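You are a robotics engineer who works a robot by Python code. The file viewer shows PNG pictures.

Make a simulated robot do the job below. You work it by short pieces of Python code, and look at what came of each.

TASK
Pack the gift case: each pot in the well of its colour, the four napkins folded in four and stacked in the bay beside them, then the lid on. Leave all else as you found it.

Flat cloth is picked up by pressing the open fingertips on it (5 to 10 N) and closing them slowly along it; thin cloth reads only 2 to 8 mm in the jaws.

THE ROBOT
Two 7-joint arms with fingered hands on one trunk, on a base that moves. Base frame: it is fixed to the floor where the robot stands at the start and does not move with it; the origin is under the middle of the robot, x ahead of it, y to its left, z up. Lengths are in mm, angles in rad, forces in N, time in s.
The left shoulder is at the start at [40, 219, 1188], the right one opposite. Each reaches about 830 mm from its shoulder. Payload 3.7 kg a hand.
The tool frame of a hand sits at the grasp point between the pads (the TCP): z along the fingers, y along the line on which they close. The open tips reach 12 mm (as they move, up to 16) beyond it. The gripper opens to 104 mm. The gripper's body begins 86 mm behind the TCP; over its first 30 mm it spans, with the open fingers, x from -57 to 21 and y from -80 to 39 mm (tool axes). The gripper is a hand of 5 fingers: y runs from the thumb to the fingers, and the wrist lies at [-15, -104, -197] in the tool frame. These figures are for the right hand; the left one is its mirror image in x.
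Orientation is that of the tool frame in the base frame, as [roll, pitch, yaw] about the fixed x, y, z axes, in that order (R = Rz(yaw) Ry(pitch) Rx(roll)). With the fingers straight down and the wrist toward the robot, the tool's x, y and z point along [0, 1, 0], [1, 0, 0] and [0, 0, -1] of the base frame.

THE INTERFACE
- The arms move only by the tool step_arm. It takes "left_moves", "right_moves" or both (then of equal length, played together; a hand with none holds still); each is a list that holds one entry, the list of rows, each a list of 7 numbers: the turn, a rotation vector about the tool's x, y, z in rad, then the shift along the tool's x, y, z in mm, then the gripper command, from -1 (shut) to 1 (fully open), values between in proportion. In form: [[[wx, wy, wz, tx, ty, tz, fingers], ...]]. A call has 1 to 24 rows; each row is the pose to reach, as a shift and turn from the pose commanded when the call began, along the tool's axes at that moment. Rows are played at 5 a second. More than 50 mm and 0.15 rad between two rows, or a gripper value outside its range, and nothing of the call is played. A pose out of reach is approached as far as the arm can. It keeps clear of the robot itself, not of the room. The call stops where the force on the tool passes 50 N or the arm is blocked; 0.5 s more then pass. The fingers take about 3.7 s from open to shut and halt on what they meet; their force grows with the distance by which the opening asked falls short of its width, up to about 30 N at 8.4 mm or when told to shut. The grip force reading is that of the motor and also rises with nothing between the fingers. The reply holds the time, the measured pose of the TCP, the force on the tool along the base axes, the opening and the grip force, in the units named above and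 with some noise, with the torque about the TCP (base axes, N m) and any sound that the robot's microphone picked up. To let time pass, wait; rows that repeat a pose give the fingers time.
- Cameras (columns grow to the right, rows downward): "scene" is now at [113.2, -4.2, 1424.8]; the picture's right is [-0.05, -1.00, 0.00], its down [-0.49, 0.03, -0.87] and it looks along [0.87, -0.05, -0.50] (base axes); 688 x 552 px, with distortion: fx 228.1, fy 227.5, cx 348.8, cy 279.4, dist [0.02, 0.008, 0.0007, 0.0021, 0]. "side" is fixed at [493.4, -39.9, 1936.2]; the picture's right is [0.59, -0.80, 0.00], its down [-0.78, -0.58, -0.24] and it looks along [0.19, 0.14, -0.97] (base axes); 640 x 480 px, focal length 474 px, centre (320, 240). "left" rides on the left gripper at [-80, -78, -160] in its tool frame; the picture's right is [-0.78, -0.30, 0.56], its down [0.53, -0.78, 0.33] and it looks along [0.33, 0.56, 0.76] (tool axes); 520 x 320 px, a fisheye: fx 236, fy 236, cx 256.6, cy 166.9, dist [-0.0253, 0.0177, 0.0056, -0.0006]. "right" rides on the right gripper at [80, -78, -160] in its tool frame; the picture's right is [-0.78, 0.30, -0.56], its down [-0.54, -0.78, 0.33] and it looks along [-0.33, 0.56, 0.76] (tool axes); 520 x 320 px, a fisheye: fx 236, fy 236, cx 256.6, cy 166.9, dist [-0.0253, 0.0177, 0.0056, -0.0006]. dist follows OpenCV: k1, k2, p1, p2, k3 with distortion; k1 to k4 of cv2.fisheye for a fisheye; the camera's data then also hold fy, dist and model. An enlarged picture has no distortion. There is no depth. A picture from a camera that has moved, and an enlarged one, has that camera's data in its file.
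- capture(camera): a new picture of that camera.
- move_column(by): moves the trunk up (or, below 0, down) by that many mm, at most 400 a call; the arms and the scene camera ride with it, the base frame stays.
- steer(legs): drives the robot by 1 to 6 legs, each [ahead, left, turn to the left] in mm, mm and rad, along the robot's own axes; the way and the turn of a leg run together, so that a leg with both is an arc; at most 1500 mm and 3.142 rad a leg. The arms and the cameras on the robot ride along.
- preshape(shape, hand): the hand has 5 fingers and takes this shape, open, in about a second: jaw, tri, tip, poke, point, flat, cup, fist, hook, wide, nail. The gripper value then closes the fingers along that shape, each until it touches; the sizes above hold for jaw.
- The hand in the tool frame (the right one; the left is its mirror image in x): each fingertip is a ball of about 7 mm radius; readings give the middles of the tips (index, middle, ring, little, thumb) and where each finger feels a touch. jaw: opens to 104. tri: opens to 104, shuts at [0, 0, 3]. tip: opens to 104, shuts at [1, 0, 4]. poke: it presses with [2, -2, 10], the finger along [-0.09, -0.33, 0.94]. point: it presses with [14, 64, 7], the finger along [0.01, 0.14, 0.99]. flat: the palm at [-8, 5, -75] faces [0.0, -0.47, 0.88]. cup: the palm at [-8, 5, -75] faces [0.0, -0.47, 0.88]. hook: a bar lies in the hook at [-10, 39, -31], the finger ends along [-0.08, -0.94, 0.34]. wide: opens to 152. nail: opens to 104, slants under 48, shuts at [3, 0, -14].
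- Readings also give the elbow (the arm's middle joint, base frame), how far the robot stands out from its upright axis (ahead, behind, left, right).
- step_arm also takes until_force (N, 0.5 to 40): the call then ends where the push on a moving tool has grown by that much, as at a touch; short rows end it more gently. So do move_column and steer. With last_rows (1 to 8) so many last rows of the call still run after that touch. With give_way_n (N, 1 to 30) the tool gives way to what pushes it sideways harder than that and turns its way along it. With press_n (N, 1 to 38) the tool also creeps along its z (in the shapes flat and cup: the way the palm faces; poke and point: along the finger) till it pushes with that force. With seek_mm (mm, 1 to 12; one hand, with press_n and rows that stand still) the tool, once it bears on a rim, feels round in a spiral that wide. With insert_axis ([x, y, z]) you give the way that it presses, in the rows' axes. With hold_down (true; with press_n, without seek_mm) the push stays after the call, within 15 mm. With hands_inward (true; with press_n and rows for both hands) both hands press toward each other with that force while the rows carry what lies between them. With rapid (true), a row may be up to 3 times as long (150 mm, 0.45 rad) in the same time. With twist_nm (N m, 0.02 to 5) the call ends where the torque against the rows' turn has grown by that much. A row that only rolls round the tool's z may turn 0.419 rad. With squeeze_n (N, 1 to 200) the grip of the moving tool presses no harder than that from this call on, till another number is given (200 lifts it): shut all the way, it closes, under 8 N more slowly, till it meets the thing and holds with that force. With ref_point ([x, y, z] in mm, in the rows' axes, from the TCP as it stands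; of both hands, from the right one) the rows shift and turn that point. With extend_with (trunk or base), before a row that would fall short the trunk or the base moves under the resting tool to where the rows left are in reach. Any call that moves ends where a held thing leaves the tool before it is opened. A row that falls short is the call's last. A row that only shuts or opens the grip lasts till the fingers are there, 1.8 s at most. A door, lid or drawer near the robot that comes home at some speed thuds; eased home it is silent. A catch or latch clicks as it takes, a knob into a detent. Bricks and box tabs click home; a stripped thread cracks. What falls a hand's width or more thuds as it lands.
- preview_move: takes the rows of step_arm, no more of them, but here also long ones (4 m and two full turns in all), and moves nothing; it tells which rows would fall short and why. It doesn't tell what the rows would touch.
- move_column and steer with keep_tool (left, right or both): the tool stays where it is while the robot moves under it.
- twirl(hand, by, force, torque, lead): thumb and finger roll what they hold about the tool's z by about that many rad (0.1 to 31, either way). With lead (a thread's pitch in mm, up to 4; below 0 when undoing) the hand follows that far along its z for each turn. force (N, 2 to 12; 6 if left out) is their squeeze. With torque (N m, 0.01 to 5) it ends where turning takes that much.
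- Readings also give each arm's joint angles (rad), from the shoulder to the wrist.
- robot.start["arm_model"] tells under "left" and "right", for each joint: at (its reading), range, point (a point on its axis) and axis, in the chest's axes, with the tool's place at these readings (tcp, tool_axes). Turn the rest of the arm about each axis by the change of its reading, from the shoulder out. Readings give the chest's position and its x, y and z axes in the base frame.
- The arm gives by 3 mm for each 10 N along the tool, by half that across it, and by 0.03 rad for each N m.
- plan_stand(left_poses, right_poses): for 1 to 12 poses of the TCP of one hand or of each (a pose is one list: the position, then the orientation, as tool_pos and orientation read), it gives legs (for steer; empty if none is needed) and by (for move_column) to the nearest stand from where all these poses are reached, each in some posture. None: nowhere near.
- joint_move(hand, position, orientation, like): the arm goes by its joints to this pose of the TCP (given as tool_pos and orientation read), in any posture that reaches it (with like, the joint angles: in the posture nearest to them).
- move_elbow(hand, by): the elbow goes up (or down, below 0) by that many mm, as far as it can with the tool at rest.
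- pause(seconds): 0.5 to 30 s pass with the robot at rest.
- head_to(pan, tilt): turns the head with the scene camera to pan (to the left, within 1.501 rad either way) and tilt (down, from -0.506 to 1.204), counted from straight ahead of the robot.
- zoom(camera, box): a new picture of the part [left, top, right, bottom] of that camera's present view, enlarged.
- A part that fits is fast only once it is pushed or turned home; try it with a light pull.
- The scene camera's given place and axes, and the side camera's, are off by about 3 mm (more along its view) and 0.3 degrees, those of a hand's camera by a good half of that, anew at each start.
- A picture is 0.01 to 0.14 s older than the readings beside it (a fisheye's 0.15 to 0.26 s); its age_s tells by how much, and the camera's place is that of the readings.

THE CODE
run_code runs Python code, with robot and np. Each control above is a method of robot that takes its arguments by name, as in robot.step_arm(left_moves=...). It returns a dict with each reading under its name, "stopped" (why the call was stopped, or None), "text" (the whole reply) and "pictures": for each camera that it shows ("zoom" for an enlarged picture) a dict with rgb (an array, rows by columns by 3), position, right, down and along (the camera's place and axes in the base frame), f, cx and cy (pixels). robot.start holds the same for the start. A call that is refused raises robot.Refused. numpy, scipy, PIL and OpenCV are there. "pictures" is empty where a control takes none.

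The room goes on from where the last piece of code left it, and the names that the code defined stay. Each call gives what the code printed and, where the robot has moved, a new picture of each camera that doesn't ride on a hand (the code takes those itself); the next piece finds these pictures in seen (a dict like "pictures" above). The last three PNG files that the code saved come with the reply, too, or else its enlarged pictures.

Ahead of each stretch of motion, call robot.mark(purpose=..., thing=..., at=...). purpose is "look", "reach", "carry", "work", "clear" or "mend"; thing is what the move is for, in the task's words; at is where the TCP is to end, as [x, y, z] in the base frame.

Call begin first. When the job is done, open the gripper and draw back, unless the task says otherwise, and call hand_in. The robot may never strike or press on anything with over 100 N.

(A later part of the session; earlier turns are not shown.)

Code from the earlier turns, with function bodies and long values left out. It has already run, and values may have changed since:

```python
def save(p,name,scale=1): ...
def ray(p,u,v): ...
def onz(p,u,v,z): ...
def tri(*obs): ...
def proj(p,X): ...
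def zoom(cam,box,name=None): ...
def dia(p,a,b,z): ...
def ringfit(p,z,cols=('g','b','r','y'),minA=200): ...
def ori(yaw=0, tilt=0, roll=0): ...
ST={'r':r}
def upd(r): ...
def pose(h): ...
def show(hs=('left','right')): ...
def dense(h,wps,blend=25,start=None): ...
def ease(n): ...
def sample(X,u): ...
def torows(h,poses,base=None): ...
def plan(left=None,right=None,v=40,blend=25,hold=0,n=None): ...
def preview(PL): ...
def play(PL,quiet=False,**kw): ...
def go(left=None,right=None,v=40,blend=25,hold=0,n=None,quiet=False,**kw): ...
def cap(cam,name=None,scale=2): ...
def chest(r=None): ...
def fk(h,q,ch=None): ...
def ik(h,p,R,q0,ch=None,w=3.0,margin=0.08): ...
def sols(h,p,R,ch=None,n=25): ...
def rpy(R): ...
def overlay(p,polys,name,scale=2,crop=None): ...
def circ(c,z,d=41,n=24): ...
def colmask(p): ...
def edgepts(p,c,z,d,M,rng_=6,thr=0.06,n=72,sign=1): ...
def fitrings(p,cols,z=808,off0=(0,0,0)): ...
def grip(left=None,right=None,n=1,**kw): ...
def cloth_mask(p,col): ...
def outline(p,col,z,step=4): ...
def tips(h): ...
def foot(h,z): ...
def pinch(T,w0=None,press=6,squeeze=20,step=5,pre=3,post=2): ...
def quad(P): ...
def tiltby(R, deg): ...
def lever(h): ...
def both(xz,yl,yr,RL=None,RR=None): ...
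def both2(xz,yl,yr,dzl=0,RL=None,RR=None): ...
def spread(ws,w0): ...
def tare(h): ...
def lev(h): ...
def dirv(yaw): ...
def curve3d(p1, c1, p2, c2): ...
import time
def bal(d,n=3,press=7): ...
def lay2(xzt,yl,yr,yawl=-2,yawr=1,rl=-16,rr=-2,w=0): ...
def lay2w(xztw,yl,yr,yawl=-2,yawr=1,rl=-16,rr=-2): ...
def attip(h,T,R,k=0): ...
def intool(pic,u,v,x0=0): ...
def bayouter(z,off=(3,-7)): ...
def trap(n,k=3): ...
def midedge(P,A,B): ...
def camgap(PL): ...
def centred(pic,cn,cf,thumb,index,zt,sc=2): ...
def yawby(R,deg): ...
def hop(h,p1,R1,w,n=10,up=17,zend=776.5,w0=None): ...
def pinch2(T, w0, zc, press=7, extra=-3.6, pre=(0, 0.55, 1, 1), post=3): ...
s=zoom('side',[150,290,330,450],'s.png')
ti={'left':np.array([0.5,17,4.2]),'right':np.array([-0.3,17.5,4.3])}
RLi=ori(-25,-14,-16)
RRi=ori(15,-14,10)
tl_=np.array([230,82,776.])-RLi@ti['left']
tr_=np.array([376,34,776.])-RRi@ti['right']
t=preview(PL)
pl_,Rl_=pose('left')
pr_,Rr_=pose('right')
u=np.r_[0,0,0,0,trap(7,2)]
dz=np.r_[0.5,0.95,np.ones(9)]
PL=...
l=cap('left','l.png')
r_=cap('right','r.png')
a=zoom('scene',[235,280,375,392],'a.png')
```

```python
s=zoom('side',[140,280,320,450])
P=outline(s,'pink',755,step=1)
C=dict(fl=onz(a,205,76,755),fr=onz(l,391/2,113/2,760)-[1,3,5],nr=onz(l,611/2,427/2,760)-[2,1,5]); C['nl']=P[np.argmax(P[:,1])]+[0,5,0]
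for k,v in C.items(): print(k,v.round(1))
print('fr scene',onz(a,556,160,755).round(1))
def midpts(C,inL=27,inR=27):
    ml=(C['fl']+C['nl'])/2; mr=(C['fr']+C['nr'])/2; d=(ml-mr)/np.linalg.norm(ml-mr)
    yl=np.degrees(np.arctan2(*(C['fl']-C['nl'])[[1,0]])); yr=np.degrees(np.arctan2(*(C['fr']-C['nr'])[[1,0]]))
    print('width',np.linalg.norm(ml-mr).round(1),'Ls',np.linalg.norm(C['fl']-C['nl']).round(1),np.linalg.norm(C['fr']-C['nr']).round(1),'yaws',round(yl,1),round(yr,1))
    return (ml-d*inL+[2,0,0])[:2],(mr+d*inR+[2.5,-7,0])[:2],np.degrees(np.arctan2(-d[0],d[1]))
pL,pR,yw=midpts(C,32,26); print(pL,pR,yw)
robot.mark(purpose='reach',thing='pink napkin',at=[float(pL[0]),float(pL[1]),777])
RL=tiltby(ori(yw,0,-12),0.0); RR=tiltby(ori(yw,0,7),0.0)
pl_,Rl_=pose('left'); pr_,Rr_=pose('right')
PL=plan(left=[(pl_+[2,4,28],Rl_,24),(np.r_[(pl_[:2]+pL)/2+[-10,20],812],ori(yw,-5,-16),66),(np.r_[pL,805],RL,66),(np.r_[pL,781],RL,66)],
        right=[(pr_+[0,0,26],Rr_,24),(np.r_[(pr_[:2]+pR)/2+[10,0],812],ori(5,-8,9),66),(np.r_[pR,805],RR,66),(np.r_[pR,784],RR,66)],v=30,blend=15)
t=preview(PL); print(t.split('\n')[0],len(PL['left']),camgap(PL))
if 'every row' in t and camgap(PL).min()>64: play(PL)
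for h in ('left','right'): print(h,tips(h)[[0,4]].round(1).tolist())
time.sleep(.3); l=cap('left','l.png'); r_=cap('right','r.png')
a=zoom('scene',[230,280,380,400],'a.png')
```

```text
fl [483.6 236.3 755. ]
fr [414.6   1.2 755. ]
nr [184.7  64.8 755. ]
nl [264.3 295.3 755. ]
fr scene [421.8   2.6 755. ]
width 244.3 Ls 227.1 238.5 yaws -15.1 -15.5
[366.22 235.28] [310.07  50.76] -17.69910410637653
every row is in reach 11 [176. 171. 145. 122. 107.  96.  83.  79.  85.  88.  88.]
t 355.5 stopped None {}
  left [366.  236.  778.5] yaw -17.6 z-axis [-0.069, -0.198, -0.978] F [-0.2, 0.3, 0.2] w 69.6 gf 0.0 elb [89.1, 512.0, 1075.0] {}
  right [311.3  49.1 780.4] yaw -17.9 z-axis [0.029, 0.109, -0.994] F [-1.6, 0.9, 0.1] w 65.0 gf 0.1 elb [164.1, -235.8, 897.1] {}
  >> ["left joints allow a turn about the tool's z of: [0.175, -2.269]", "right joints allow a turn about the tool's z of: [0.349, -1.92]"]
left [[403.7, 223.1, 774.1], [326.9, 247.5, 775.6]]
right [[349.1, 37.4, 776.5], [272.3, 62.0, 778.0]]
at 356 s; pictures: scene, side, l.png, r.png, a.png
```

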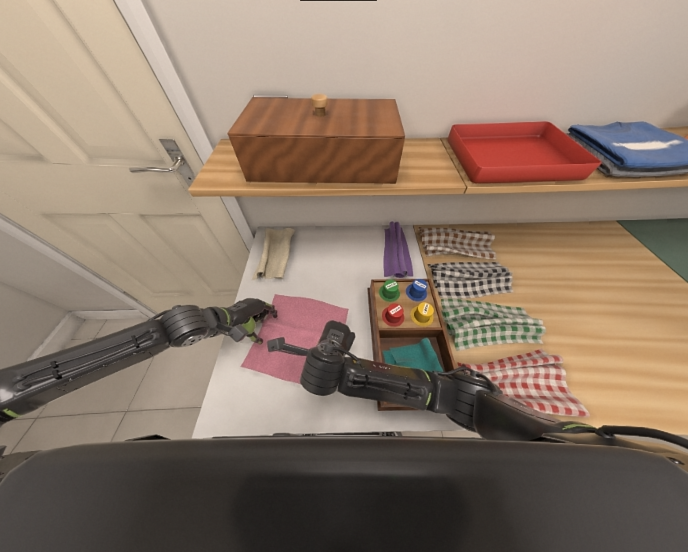

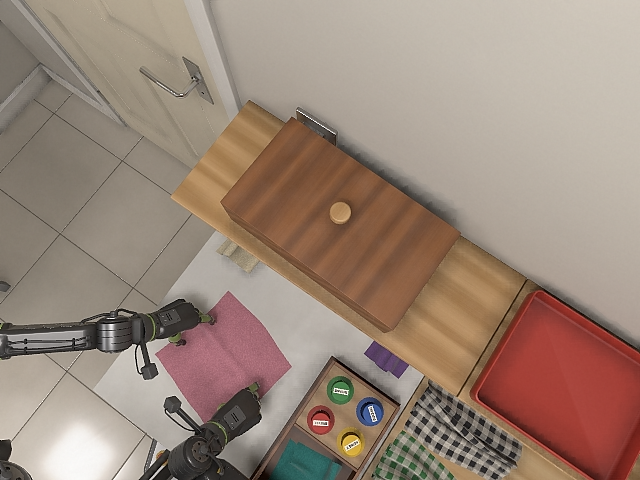

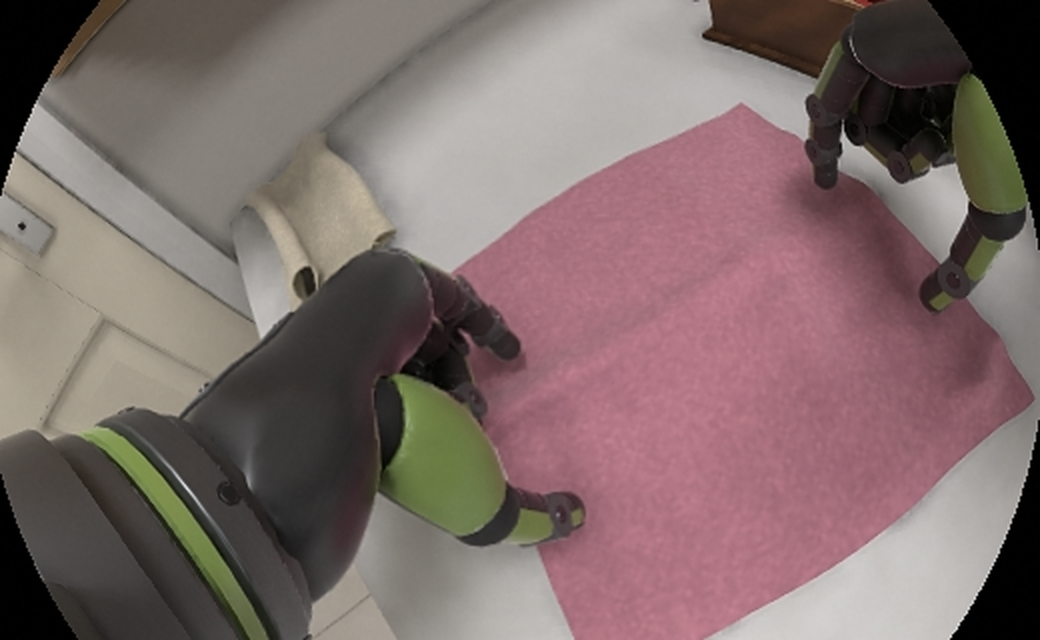

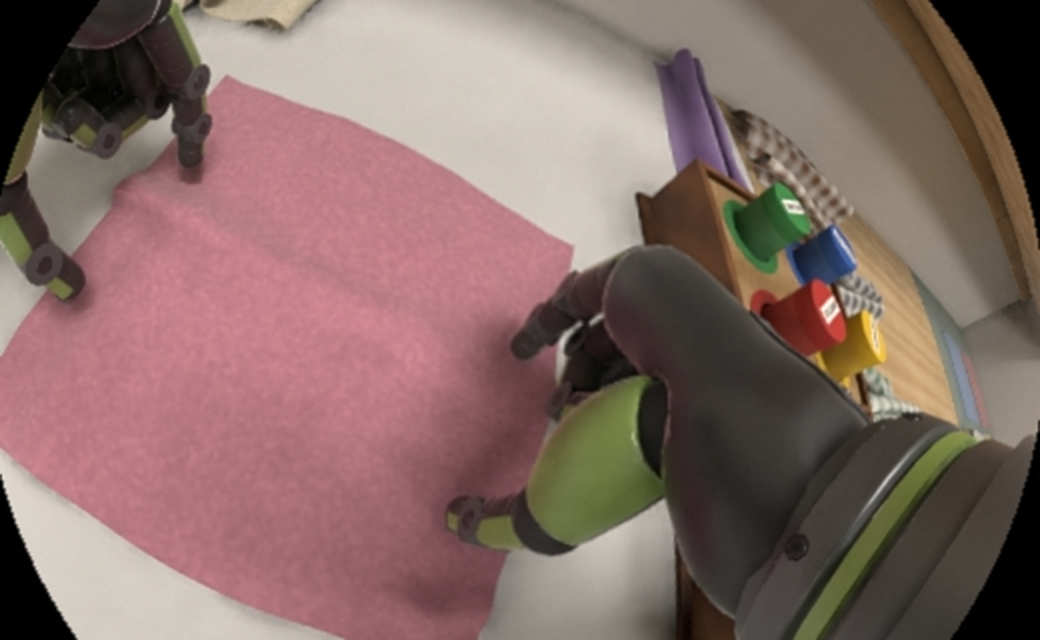

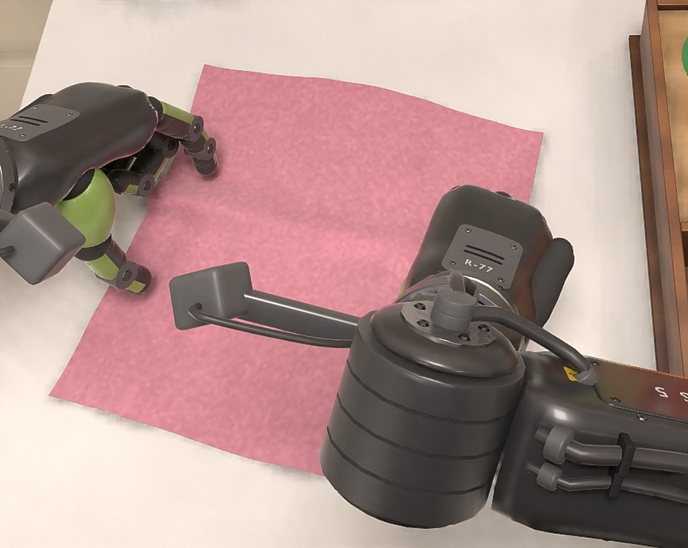

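```python
tl=tips('left')[[0,4]]; tr=tips('right')[[0,4]]
centred(l,(1035,399),(741,102),(932,293),(825,176),tr[:,2])
def centredS(pic,cn,cf,thumb,index,zt):
    A=onz(pic,*cn,755); B=onz(pic,*cf,755); T=onz(pic,*thumb,zt[1]-4.5); I=onz(pic,*index,zt[0]-4.5)
    e=(B-A)[:2]; L=np.linalg.norm(e); e/=L; m=(T+I)[:2]/2
    print('near',A.round(1),'far',B.round(1),'L',round(L,1),'tips',T.round(1),I.round(1),'centre off along edge',round((m-(A+B)[:2]/2)@e,1))
centredS(a,(48,395),(205,64),(140,280),(206,165),tl[:,2])
print(onz(a,543,132,755))
```

```text
near [202.9  64.8 760. ] far [430.4  11.2 760. ] L 233.7 tips [274.7  73.5 778. ] [349.1  50.2 776.5] centre off along edge -10.1
near [261.2 292.7 755. ] far [489.7 244.1 755. ] L 233.6 tips [324.8 248.1 771.1] [402.9 223.1 769.6] centre off along edge -4.5
[435.61   2.75 755.  ]
at 356 s; pictures: none, as the robot has not moved
```

```python
print('fr right cam',onz(r_,574/2,247/2,760).round(1))
RL=tiltby(ori(-13.3,0,-12),0.0); RR=tiltby(ori(-13.6,0,7),0.0)
pL=np.array([370.4,237]); pR=np.array([324,49.])
PL={'left':[(np.r_[pL,z],RL,66) for z in (779,778,776,775)],'right':[(np.r_[pR+d,z],RR,66) for d,z in (([-5,0],781),([0,0],779),([0,0],776),([0,0],775))]}
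play(PL); tare('left'); tare('right')
PL={h:[(np.r_[pose(h)[0][:2],z],pose(h)[1],66) for z in (771,768,767.8,767.8,767.8)] for h in ('left','right')}
play(PL,press_n=7); print(lev('left'),lev('right'))
for h in ('left','right'): print(h,np.array(ST['r'][h+'_fingertips'])[[0,4]].tolist())
a=zoom('scene',[230,280,380,400],'a.png')
```

```text
fr right cam [433.2  -4.5 760. ]
t 356.7 stopped None {}
  left [370.7 237.7 774.8] yaw -13.2 z-axis [-0.048, -0.204, -0.978] F [-0.2, -0.3, -0.1] w 69.6 gf 0.0 elb [85.9, 509.1, 1066.0] {}
  right [324.1  49.  774.3] yaw -13.8 z-axis [0.03, 0.118, -0.993] F [-1.7, 0.7, 0.3] w 65.0 gf 0.1 elb [169.9, -248.0, 901.0] {}
  >> ["left joints allow a turn about the tool's z of: [0.175, -2.269]", "right joints allow a turn about the tool's z of: [0.524, -2.094]"]
t 358.2 stopped None {}
  left [370.1 237.4 770.8] yaw -13.2 z-axis [-0.05, -0.205, -0.977] F [-1.1, 0.1, 6.5] w 32.5 gf 1.5 elb [85.8, 508.0, 1063.9] {'left_touch': [None, None, None, None, [3.8, -23.3, 10.9]]}
  right [324.   50.1 770.9] yaw -13.8 z-axis [0.036, 0.123, -0.992] F [-3.1, 0.5, 8.2] w 66.1 gf 0.1 elb [168.1, -247.1, 899.9] {}
  >> ["left joints allow a turn about the tool's z of: [0.175, -2.269]", "right joints allow a turn about the tool's z of: [0.524, -2.094]"]
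(7.4, -17.8) (7.9, 38.1)
left [[-1.1, 21.6, 3.0], [-1.4, -22.0, 3.0]]
right [[0.1, 39.6, 3.7], [0.0, -41.1, 2.6]]
at 358 s; pictures: scene, side, a.png
```

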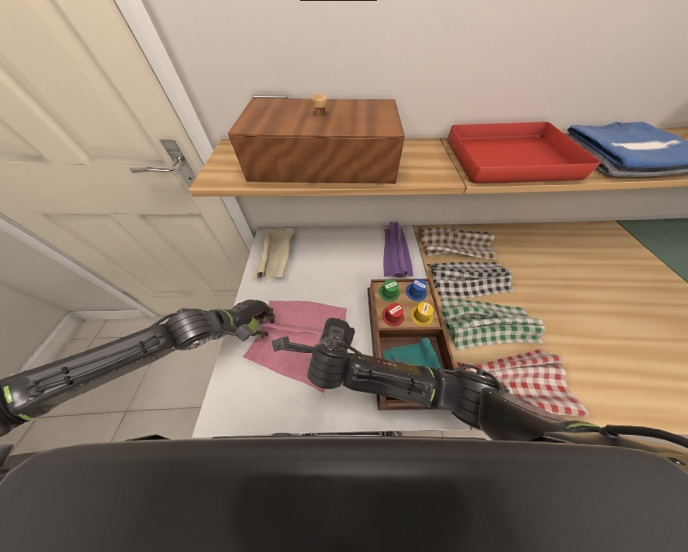

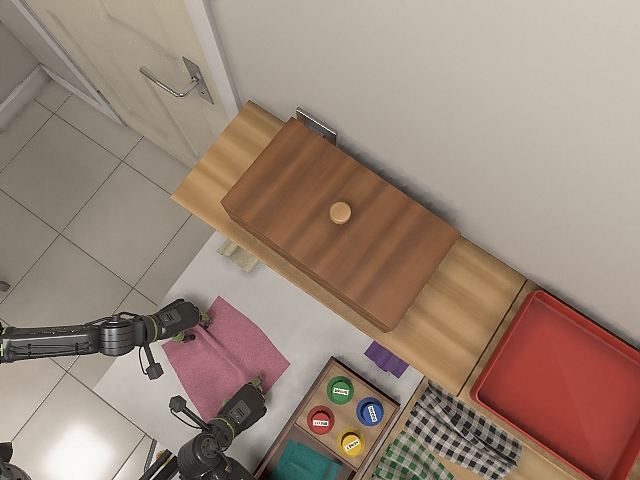

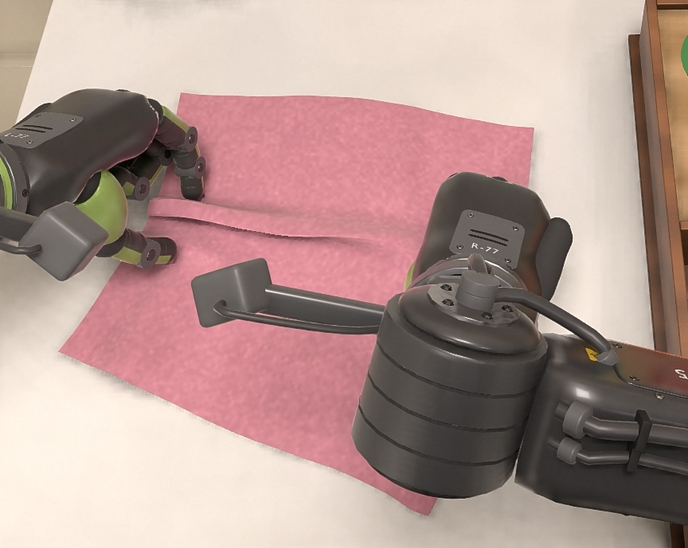

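```python
robot.mark(purpose='work',thing='pink napkin',at=[324,50,771])
pl_,Rl_=pose('left'); pr_,Rr_=pose('right')
PL={'left':[(pl_,tiltby(Rl_,-0.4),0)]*7,'right':[(pr_,tiltby(Rr_,0.7),70)]*7}
play(PL,press_n=7,squeeze_n=15); print(lev('left'),lev('right'))
for h in ('left','right'): print(h,np.array(ST['r'][h+'_fingertips'])[[0,4]].tolist())
time.sleep(.3); l=cap('left','l.png'); r_=cap('right','r.png')
a=zoom('scene',[230,280,380,400],'a.png')
```

```text
t 360.1 stopped None {}
  left [370.3 236.6 769.1] yaw -13.3 z-axis [-0.044, -0.205, -0.978] F [-0.8, 1.7, 8.6] w 11.3 gf 14.3 elb [84.8, 507.0, 1062.0] {'left_touch': [None, None, None, None, [4.8, -7.0, 8.9]]}
  right [323.1  50.6 770.9] yaw -13.7 z-axis [0.038, 0.125, -0.991] F [-2.3, 0.0, 7.5] w 56.5 gf 1.2 elb [166.9, -248.1, 899.0] {'right_touch': [None, None, None, None, [-5.7, -37.9, 11.4]]}
  >> ["left joints allow a turn about the tool's z of: [0.175, -1.571]", "right joints allow a turn about the tool's z of: [0.524, -2.094]"]
(6.5, -3.3) (6.8, -36.6)
left [[-2.7, 6.9, 2.6], [-0.8, -6.1, 1.7]]
right [[0.2, 36.8, 3.8], [-0.1, -35.3, 2.7]]
at 360 s; pictures: scene, side, l.png, r.png, a.png
```

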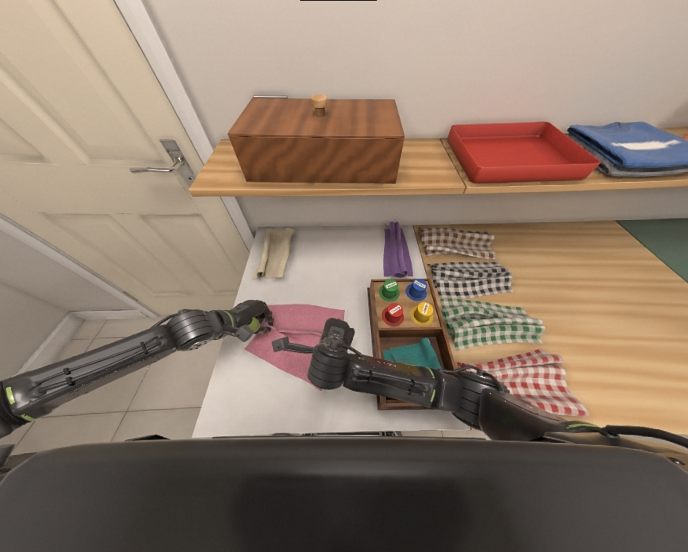

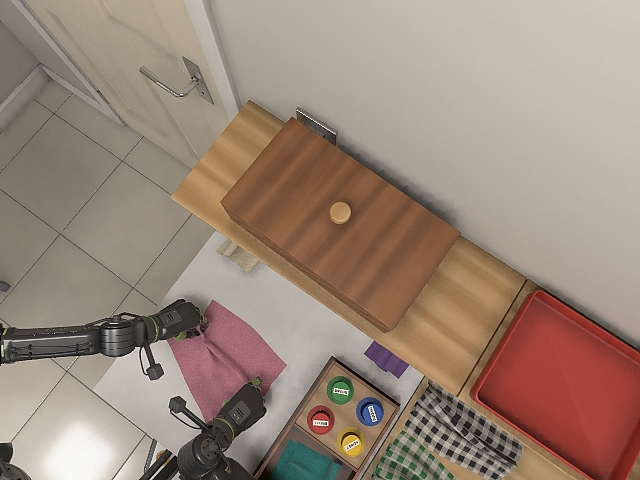

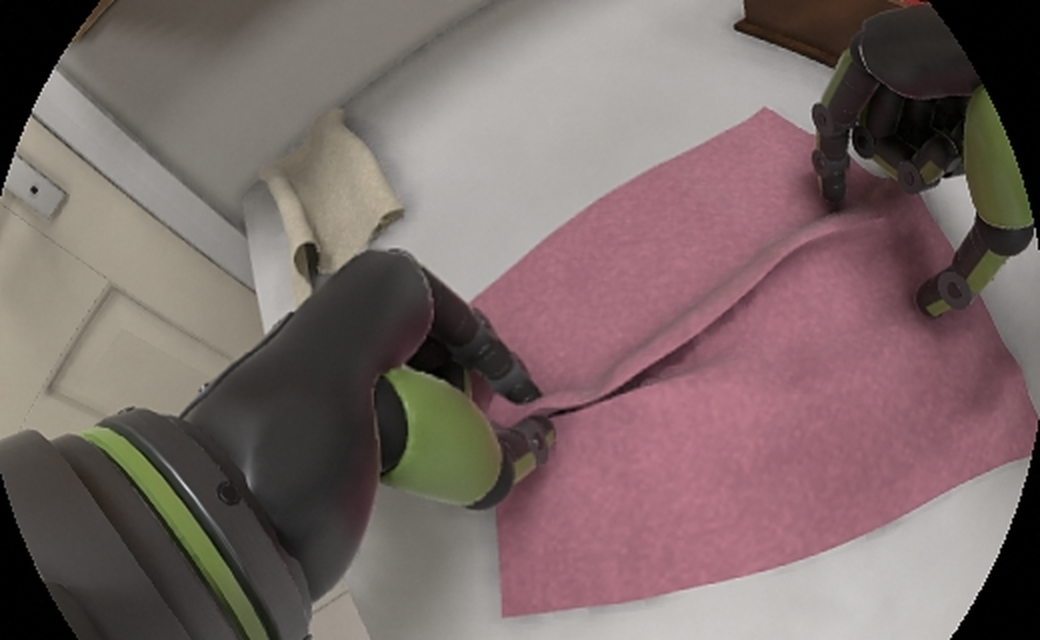

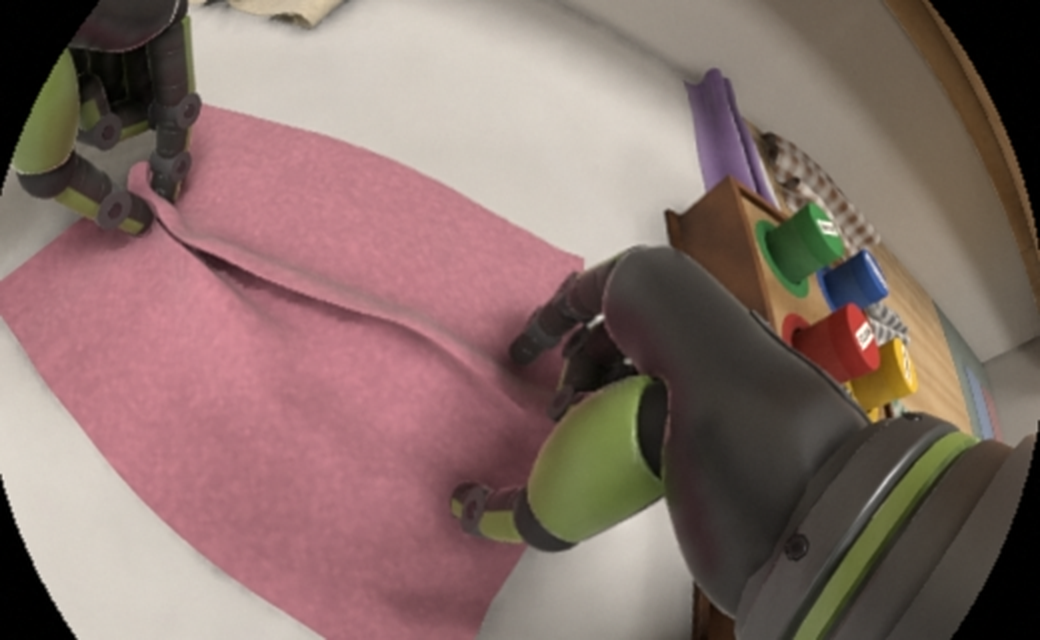

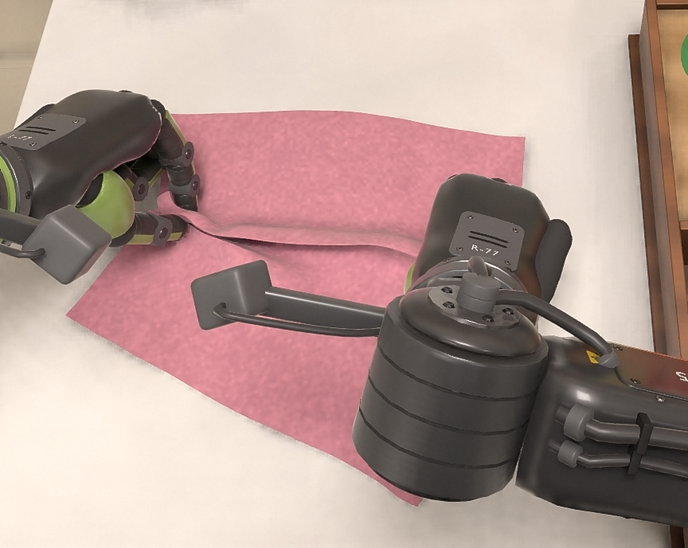

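```python
pr_,Rr_=pose('right')
play({'right':[(pr_,tiltby(Rr_,-0.45),0)]*12},press_n=7.5,squeeze_n=15); print(lev('right')); show(('left',))
for h in ('left','right'): print(h,np.array(ST['r'][h+'_fingertips'])[[0,4]].tolist())
time.sleep(.3); l=cap('left','l.png'); r_=cap('right','r.png')
a=zoom('scene',[230,280,380,400],'a.png')
```

```text
t 363.3 stopped None {}
  right [323.8  50.8 769.5] yaw -13.7 z-axis [0.04, 0.127, -0.991] F [-2.1, 0.8, 8.5] w 11.6 gf 14.6 elb [166.3, -248.0, 899.0] {}
  >> ["right joints allow a turn about the tool's z of: [0.524, -2.094]"]
(6.7, 5.3)
t 363.3 stopped None {}
  left [370.9 236.3 769.3] yaw -13.3 z-axis [-0.047, -0.202, -0.978] F [-0.5, 0.4, 8.1] w 10.1 gf 14.9 elb [86.0, 506.1, 1061.9] {'left_touch': [None, None, None, None, [5.1, -8.4, 8.5]]}
left [[-3.0, 6.6, 2.0], [-0.9, -7.2, 1.3]]
right [[0.3, 8.5, 2.1], [1.1, -6.0, 0.5]]
at 363 s; pictures: scene, side, l.png, r.png, a.png
```

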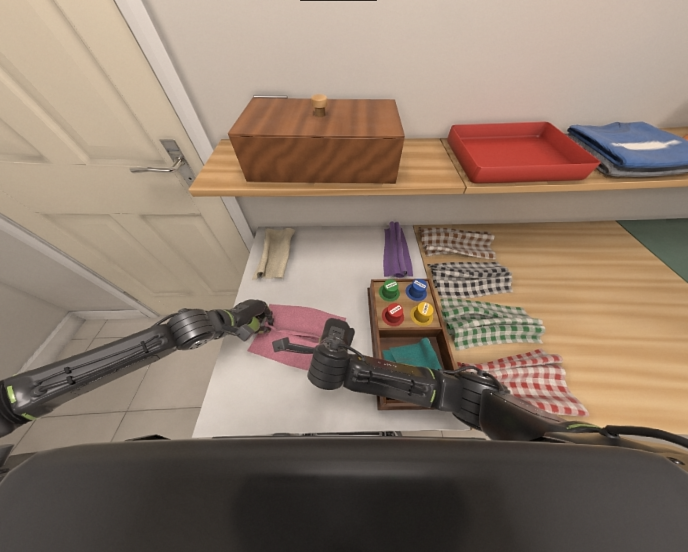

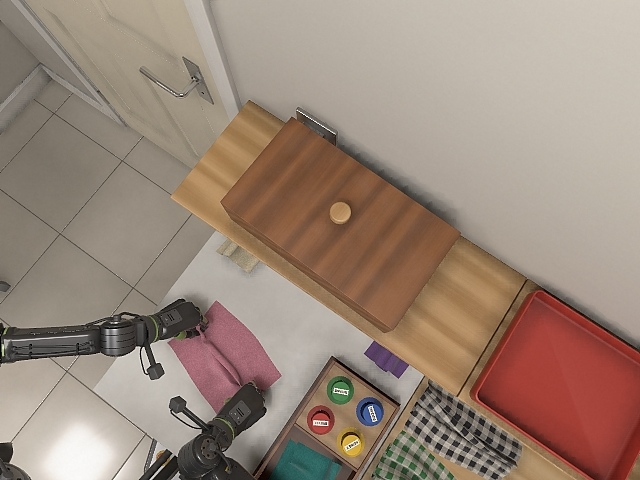

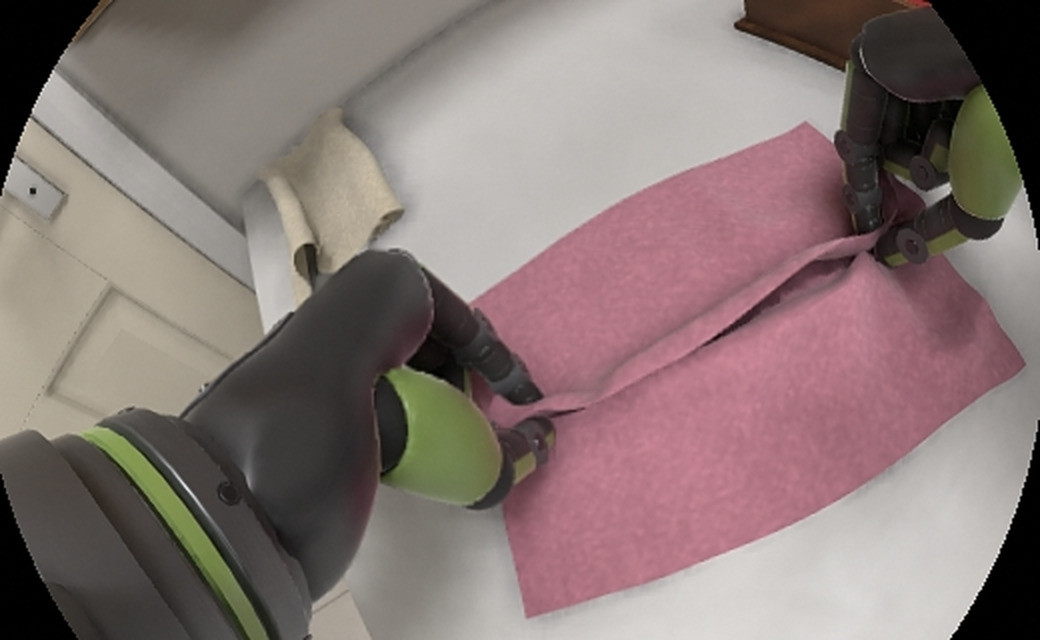

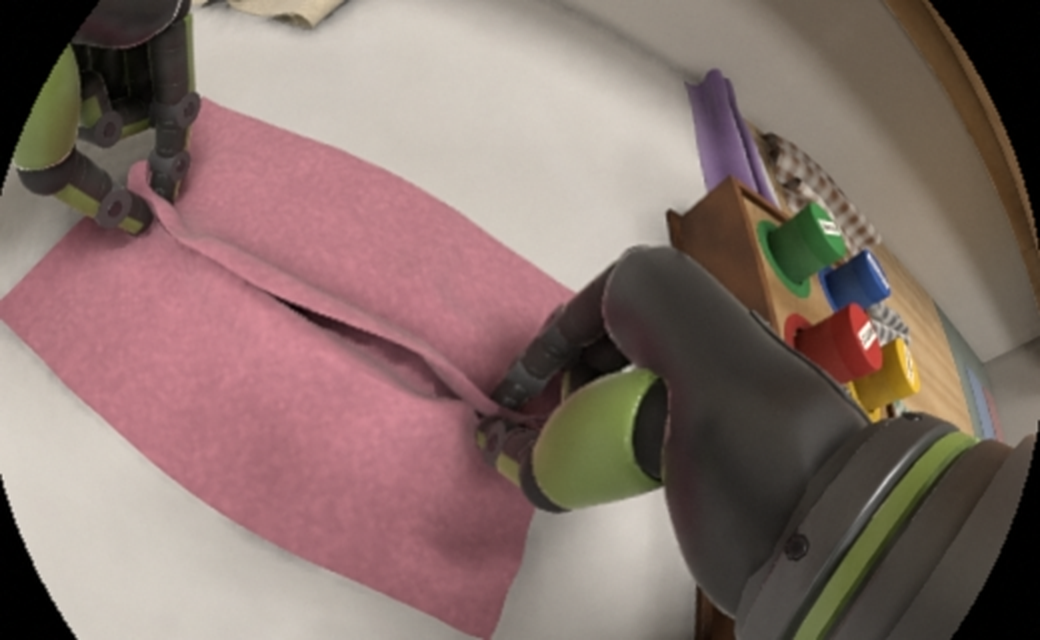

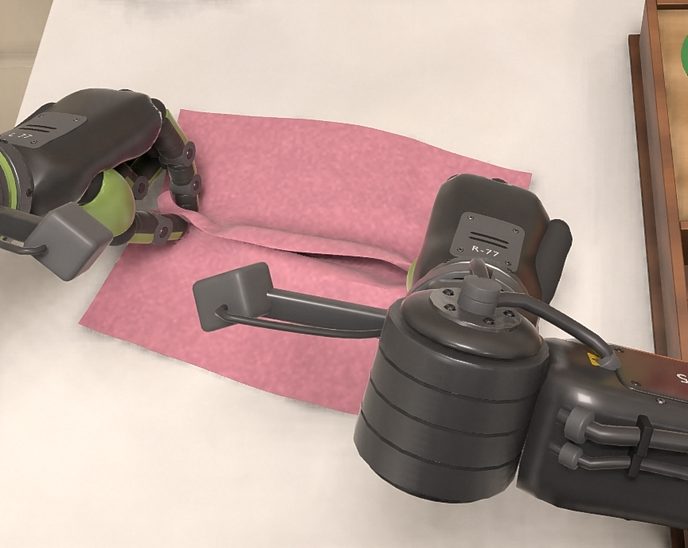

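```python
C=dict(fl=onz(a,180,109,755),nl=onz(a,79,323,755),fr=onz(a,531,173,755),nr=onz(r_,490/2,640/2,760)+[-2.5,7,-5])
pl_,Rl_=pose('left'); pr_,Rr_=pose('right'); e=(pl_-pr_)*[1,1,0]; D=np.linalg.norm(e); e/=D; ex=np.array([e[1],-e[0],0])
print({k:v.round(1).tolist() for k,v in C.items()},'nr left cam',onz(l,1025/2,364/2,760).round(1),D)
print('left far/near',((C['fl']-pl_+[2,0,0])@ex).round(1),((C['nl']-pl_+[2,0,0])@ex).round(1),'right',((C['fr']-pr_+[2.5,-7,0])@ex).round(1),((C['nr']-pr_+[2.5,-7,0])@ex).round(1))
robot.mark(purpose='work',thing='pink napkin',at=[445,35,872])
def pairpath(wps,D,rl,rr,w=0):
    # wps: (cx,cy,z,yaw,tilt)
    L=[];Rr=[]
    for cx,cy,z,yw,tl in wps:
        e=np.array([-np.sin(np.radians(yw)),np.cos(np.radians(yw)),0]); c=np.array([cx,cy,z],float)
        L.append((c+e*D/2,ori(yw,tl,rl),w)); Rr.append((c-e*D/2,ori(yw,tl,rr),w))
    return dict(left=L,right=Rr)
c=(pl_+pr_)/2; yw=np.degrees(np.arctan2(-e[0],e[1]))
PL=plan(**pairpath([(c[0],c[1],795,yw,0),(c[0]+25,c[1]-4,850,yw*0.6,0),(445,131,878,0,0)],D+1,-12,7),v=20,blend=20)
t=preview(PL); print(t.split('\n')[0],len(PL['left']))
if 'every row' in t: play(PL)
for h in ('left','right'): print(h,np.array(ST['r'][h+'_fingertips'])[[0,4]].tolist())
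time.sleep(.4); l=cap('left','l.png'); r_=cap('right','r.png')
a=zoom('scene',[245,255,365,351],'a.png')
```

```text
{'fl': [452.3, 254.5, 755.0], 'nl': [302.8, 285.5, 755.0], 'fr': [404.1, 10.4, 755.0], 'nr': [230.4, 49.4, 755.0]} nr left cam [237.3  52.3 760. ] 191.38615414914423
left far/near 76.4 -76.2 right 91.9 -86.0
every row is in reach 11
t 367.0 stopped None {}
  left [444.3 228.  873.8] yaw 0.0 z-axis [-0.004, -0.207, -0.978] F [-0.2, 0.1, -0.2] w 8.7 gf 7.4 elb [133.9, 492.0, 1056.0] {}
  right [445.8  34.5 873.2] yaw -0.2 z-axis [0.001, 0.113, -0.994] F [-1.7, 0.6, -0.2] w 7.2 gf 6.9 elb [251.0, -258.9, 954.1] {}
  >> ["left joints allow a turn about the tool's z of: [3.665, -2.094]", "right joints allow a turn about the tool's z of: [0.524, -4.014]"]
left [[-0.6, 7.3, 2.7], [-0.4, -7.1, 0.8]]
right [[0.8, 9.2, 2.8], [0.3, -5.8, 2.0]]
at 367 s; pictures: scene, side, l.png, r.png, a.png
```

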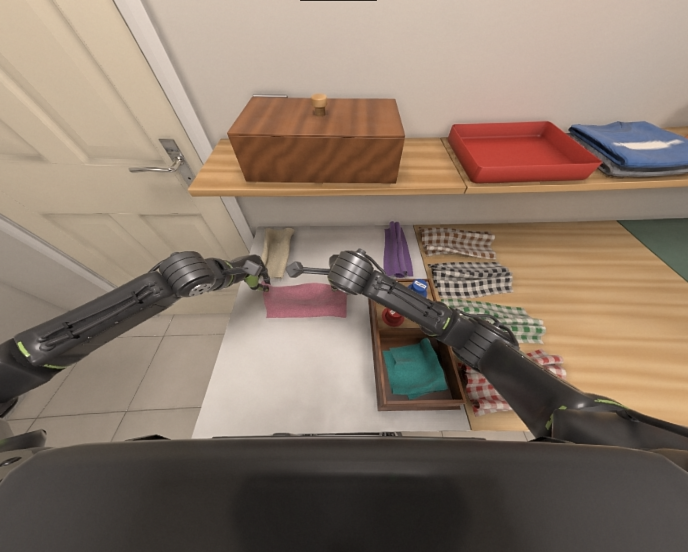

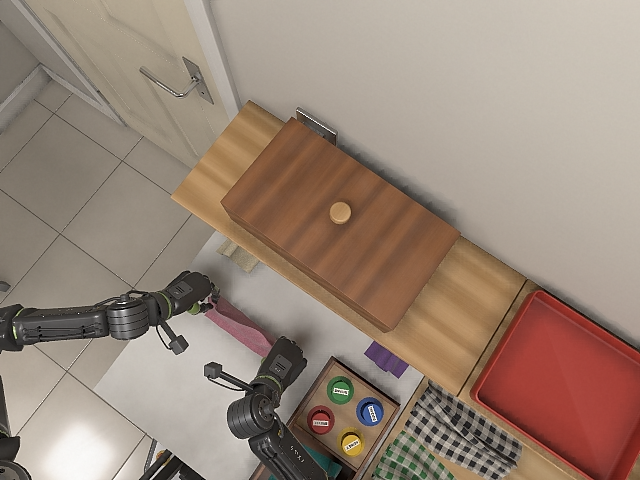

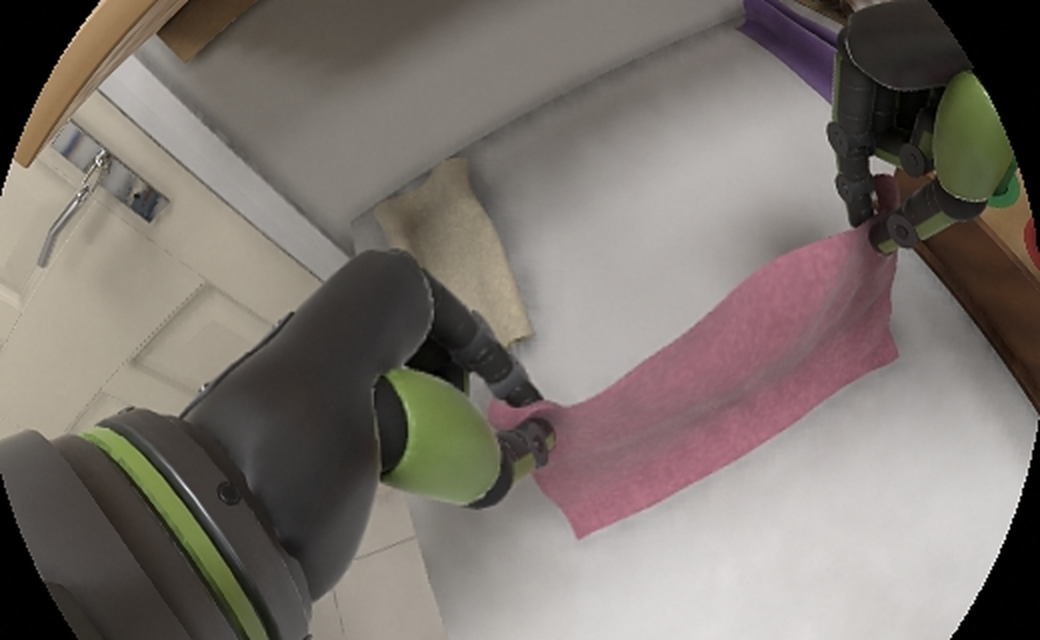

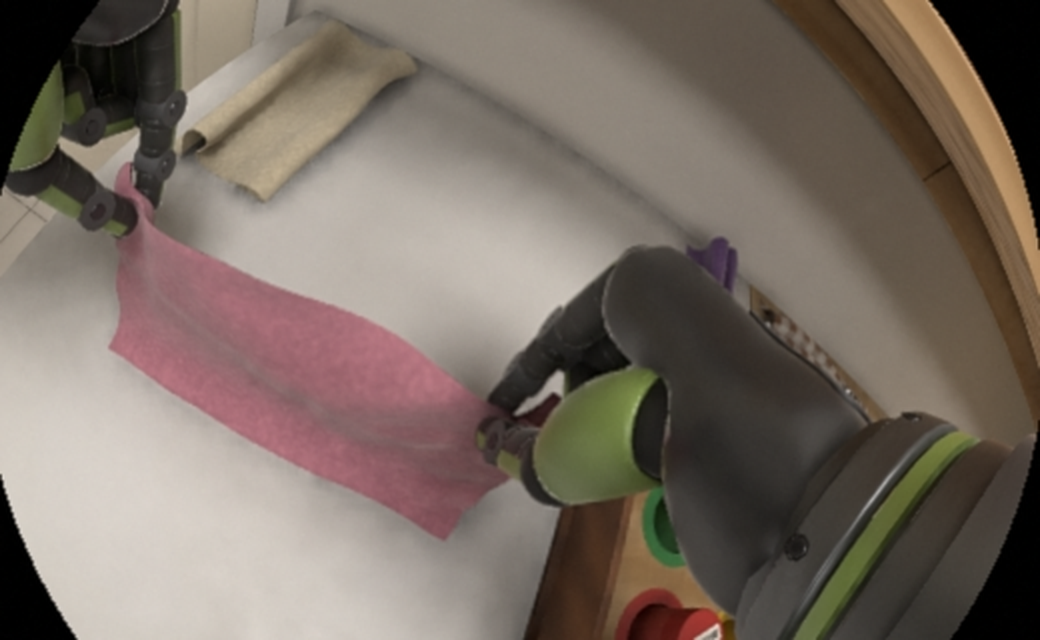

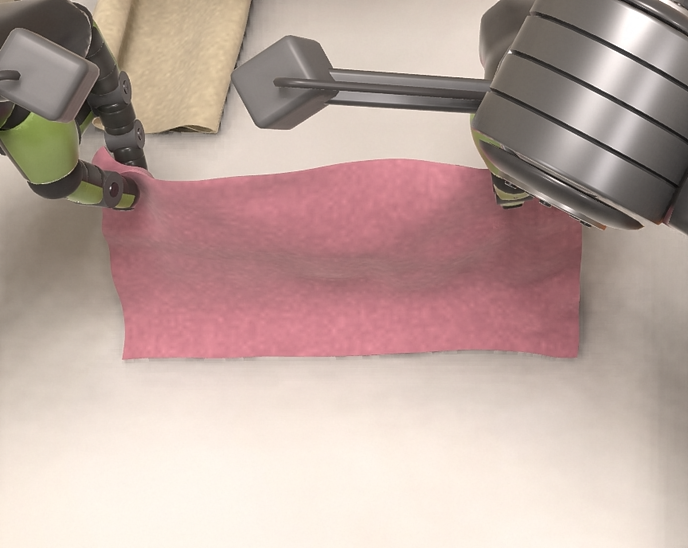

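```python
print(tri((l,578/2,540/2),(r_,110/2,347/2)), tri((a,122,359),(r_,110/2,347/2)))
print(tri((l,899/2,355/2),(r_,445/2,541/2)), tri((a,578,357),(l,899/2,355/2)))
print(onz(a,122,359,755).round(1),onz(a,578,357,755).round(1))
s=zoom('side',[180,275,320,380],'s.png')
lz=zoom('left',[400,70,480,190],'l.png'); rz=zoom('right',[30,60,110,180],'r.png')
```

```text
(array([407.66, 257.35, 731.45]), array([0.92, 0.92])) (array([406.21, 253.48, 746.35]), array([3.7, 3.7]))
(array([411.54,  -9.62, 724.31]), array([3.2, 3.2])) (array([408.76,   9.  , 752.99]), array([2.15, 2.15]))
[403.9 253.8 755. ] [405.6   9.9 755. ]
at 367 s; pictures: s.png, l.png, r.png
```

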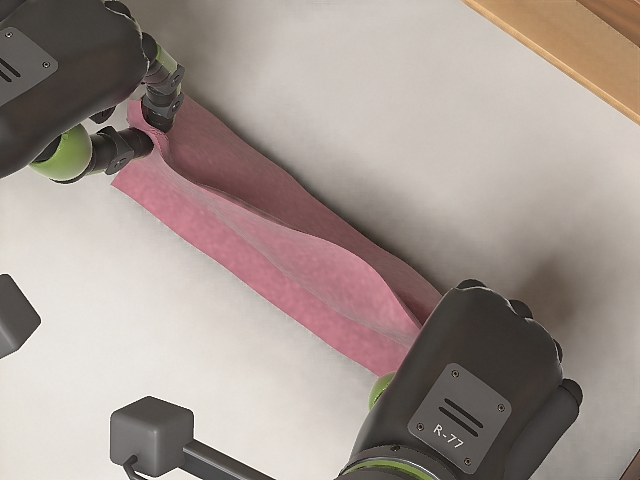

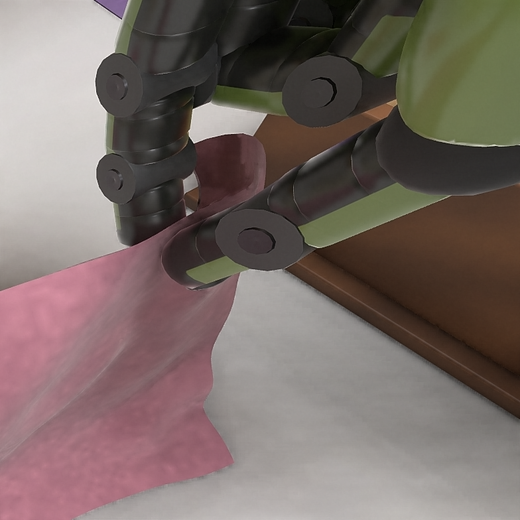

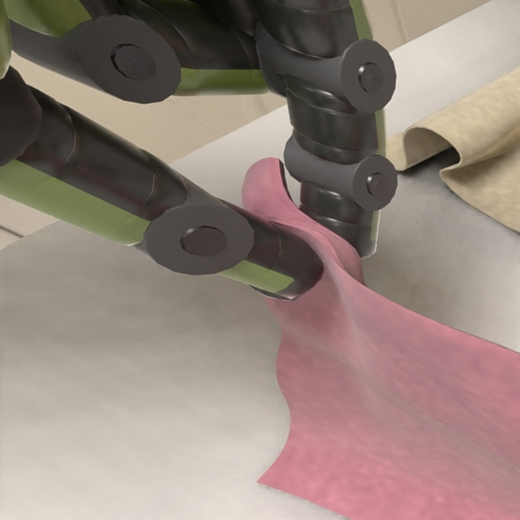

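```python
def ony(p,u,v,y):
    o,d=ray(p,u,v); return o+d*(y-o[1])/d[1]
def prof(p,pts,y):
    P=np.array([ony(p,u,v,y) for u,v in pts]); print(P[:,[0,2]].round().tolist(),'len',np.linalg.norm(np.diff(P,axis=0),axis=1).sum().round())
prof(rz,[(272,158),(250,168),(242,195),(255,250),(274,320),(276,370),(290,425),(280,460),(259,482)],246)
prof(lz,[(245,133),(264,150),(262,185),(238,280),(215,345),(213,385),(205,410),(220,440),(233,463)],14)
for z in (755,775,795): print(z,onz(s,186,96,z).round(),onz(s,300,183,z).round(),onz(s,440,293,z).round())
print('near corner side',onz(s,111,183,755).round())
a2=zoom('scene',[255,272,355,322],'a2.png')
print(onz(r_,559/2,398/2,775).round(),onz(r_,559/2,398/2,795).round())
```

```text
[[462.0, 865.0], [456.0, 866.0], [451.0, 860.0], [446.0, 843.0], [439.0, 816.0], [430.0, 797.0], [422.0, 769.0], [412.0, 756.0], [403.0, 754.0]] len 135.0
[[467.0, 873.0], [460.0, 871.0], [455.0, 862.0], [445.0, 831.0], [438.0, 803.0], [430.0, 787.0], [427.0, 774.0], [417.0, 767.0], [409.0, 762.0]] len 131.0
755 [464. 246. 755.] [464. 167. 755.] [463.  70. 755.]
775 [464. 241. 775.] [464. 163. 775.] [463.  68. 775.]
795 [465. 236. 795.] [465. 160. 795.] [464.  66. 795.]
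near corner side [403. 249. 755.]
[525. -34. 775.] [513. -25. 795.]
at 367 s; pictures: a2.png
```

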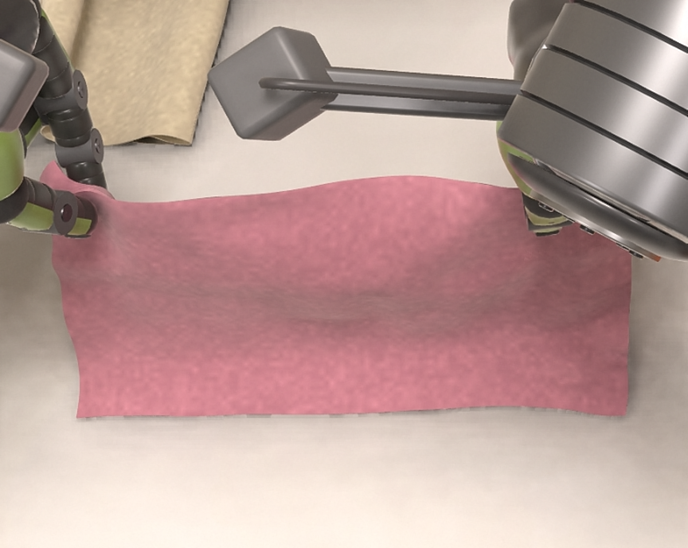

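```python
D=193.5
PL=plan(**pairpath([(447,131.3,904,0,0)],D,-12,7),v=12)
t=preview(PL); print(t.split('\n')[0],len(PL['left']))
if 'every row' in t: play(PL)
time.sleep(1.0); l=cap('left','l.png'); r_=cap('right')
a=zoom('scene',[245,255,365,351],'a.png'); s=zoom('side',[180,275,320,380],'s.png')
```

```text
every row is in reach 3
t 368.9 stopped None {}
  left [447.4 227.8 903.3] yaw 0.0 z-axis [-0.004, -0.207, -0.978] F [0.0, -0.1, 0.0] w 8.7 gf 7.0 elb [141.1, 493.1, 1064.1] {}
  right [446.1  34.2 903.7] yaw 0.2 z-axis [-0.002, 0.12, -0.993] F [-1.6, 0.5, -0.1] w 7.2 gf 7.2 elb [261.0, -254.1, 963.8] {}
  >> ["left joints allow a turn about the tool's z of: [3.665, -2.094]", "right joints allow a turn about the tool's z of: [0.349, -4.014]"]
at 370 s; pictures: scene, side, l.png, a.png, s.png
```

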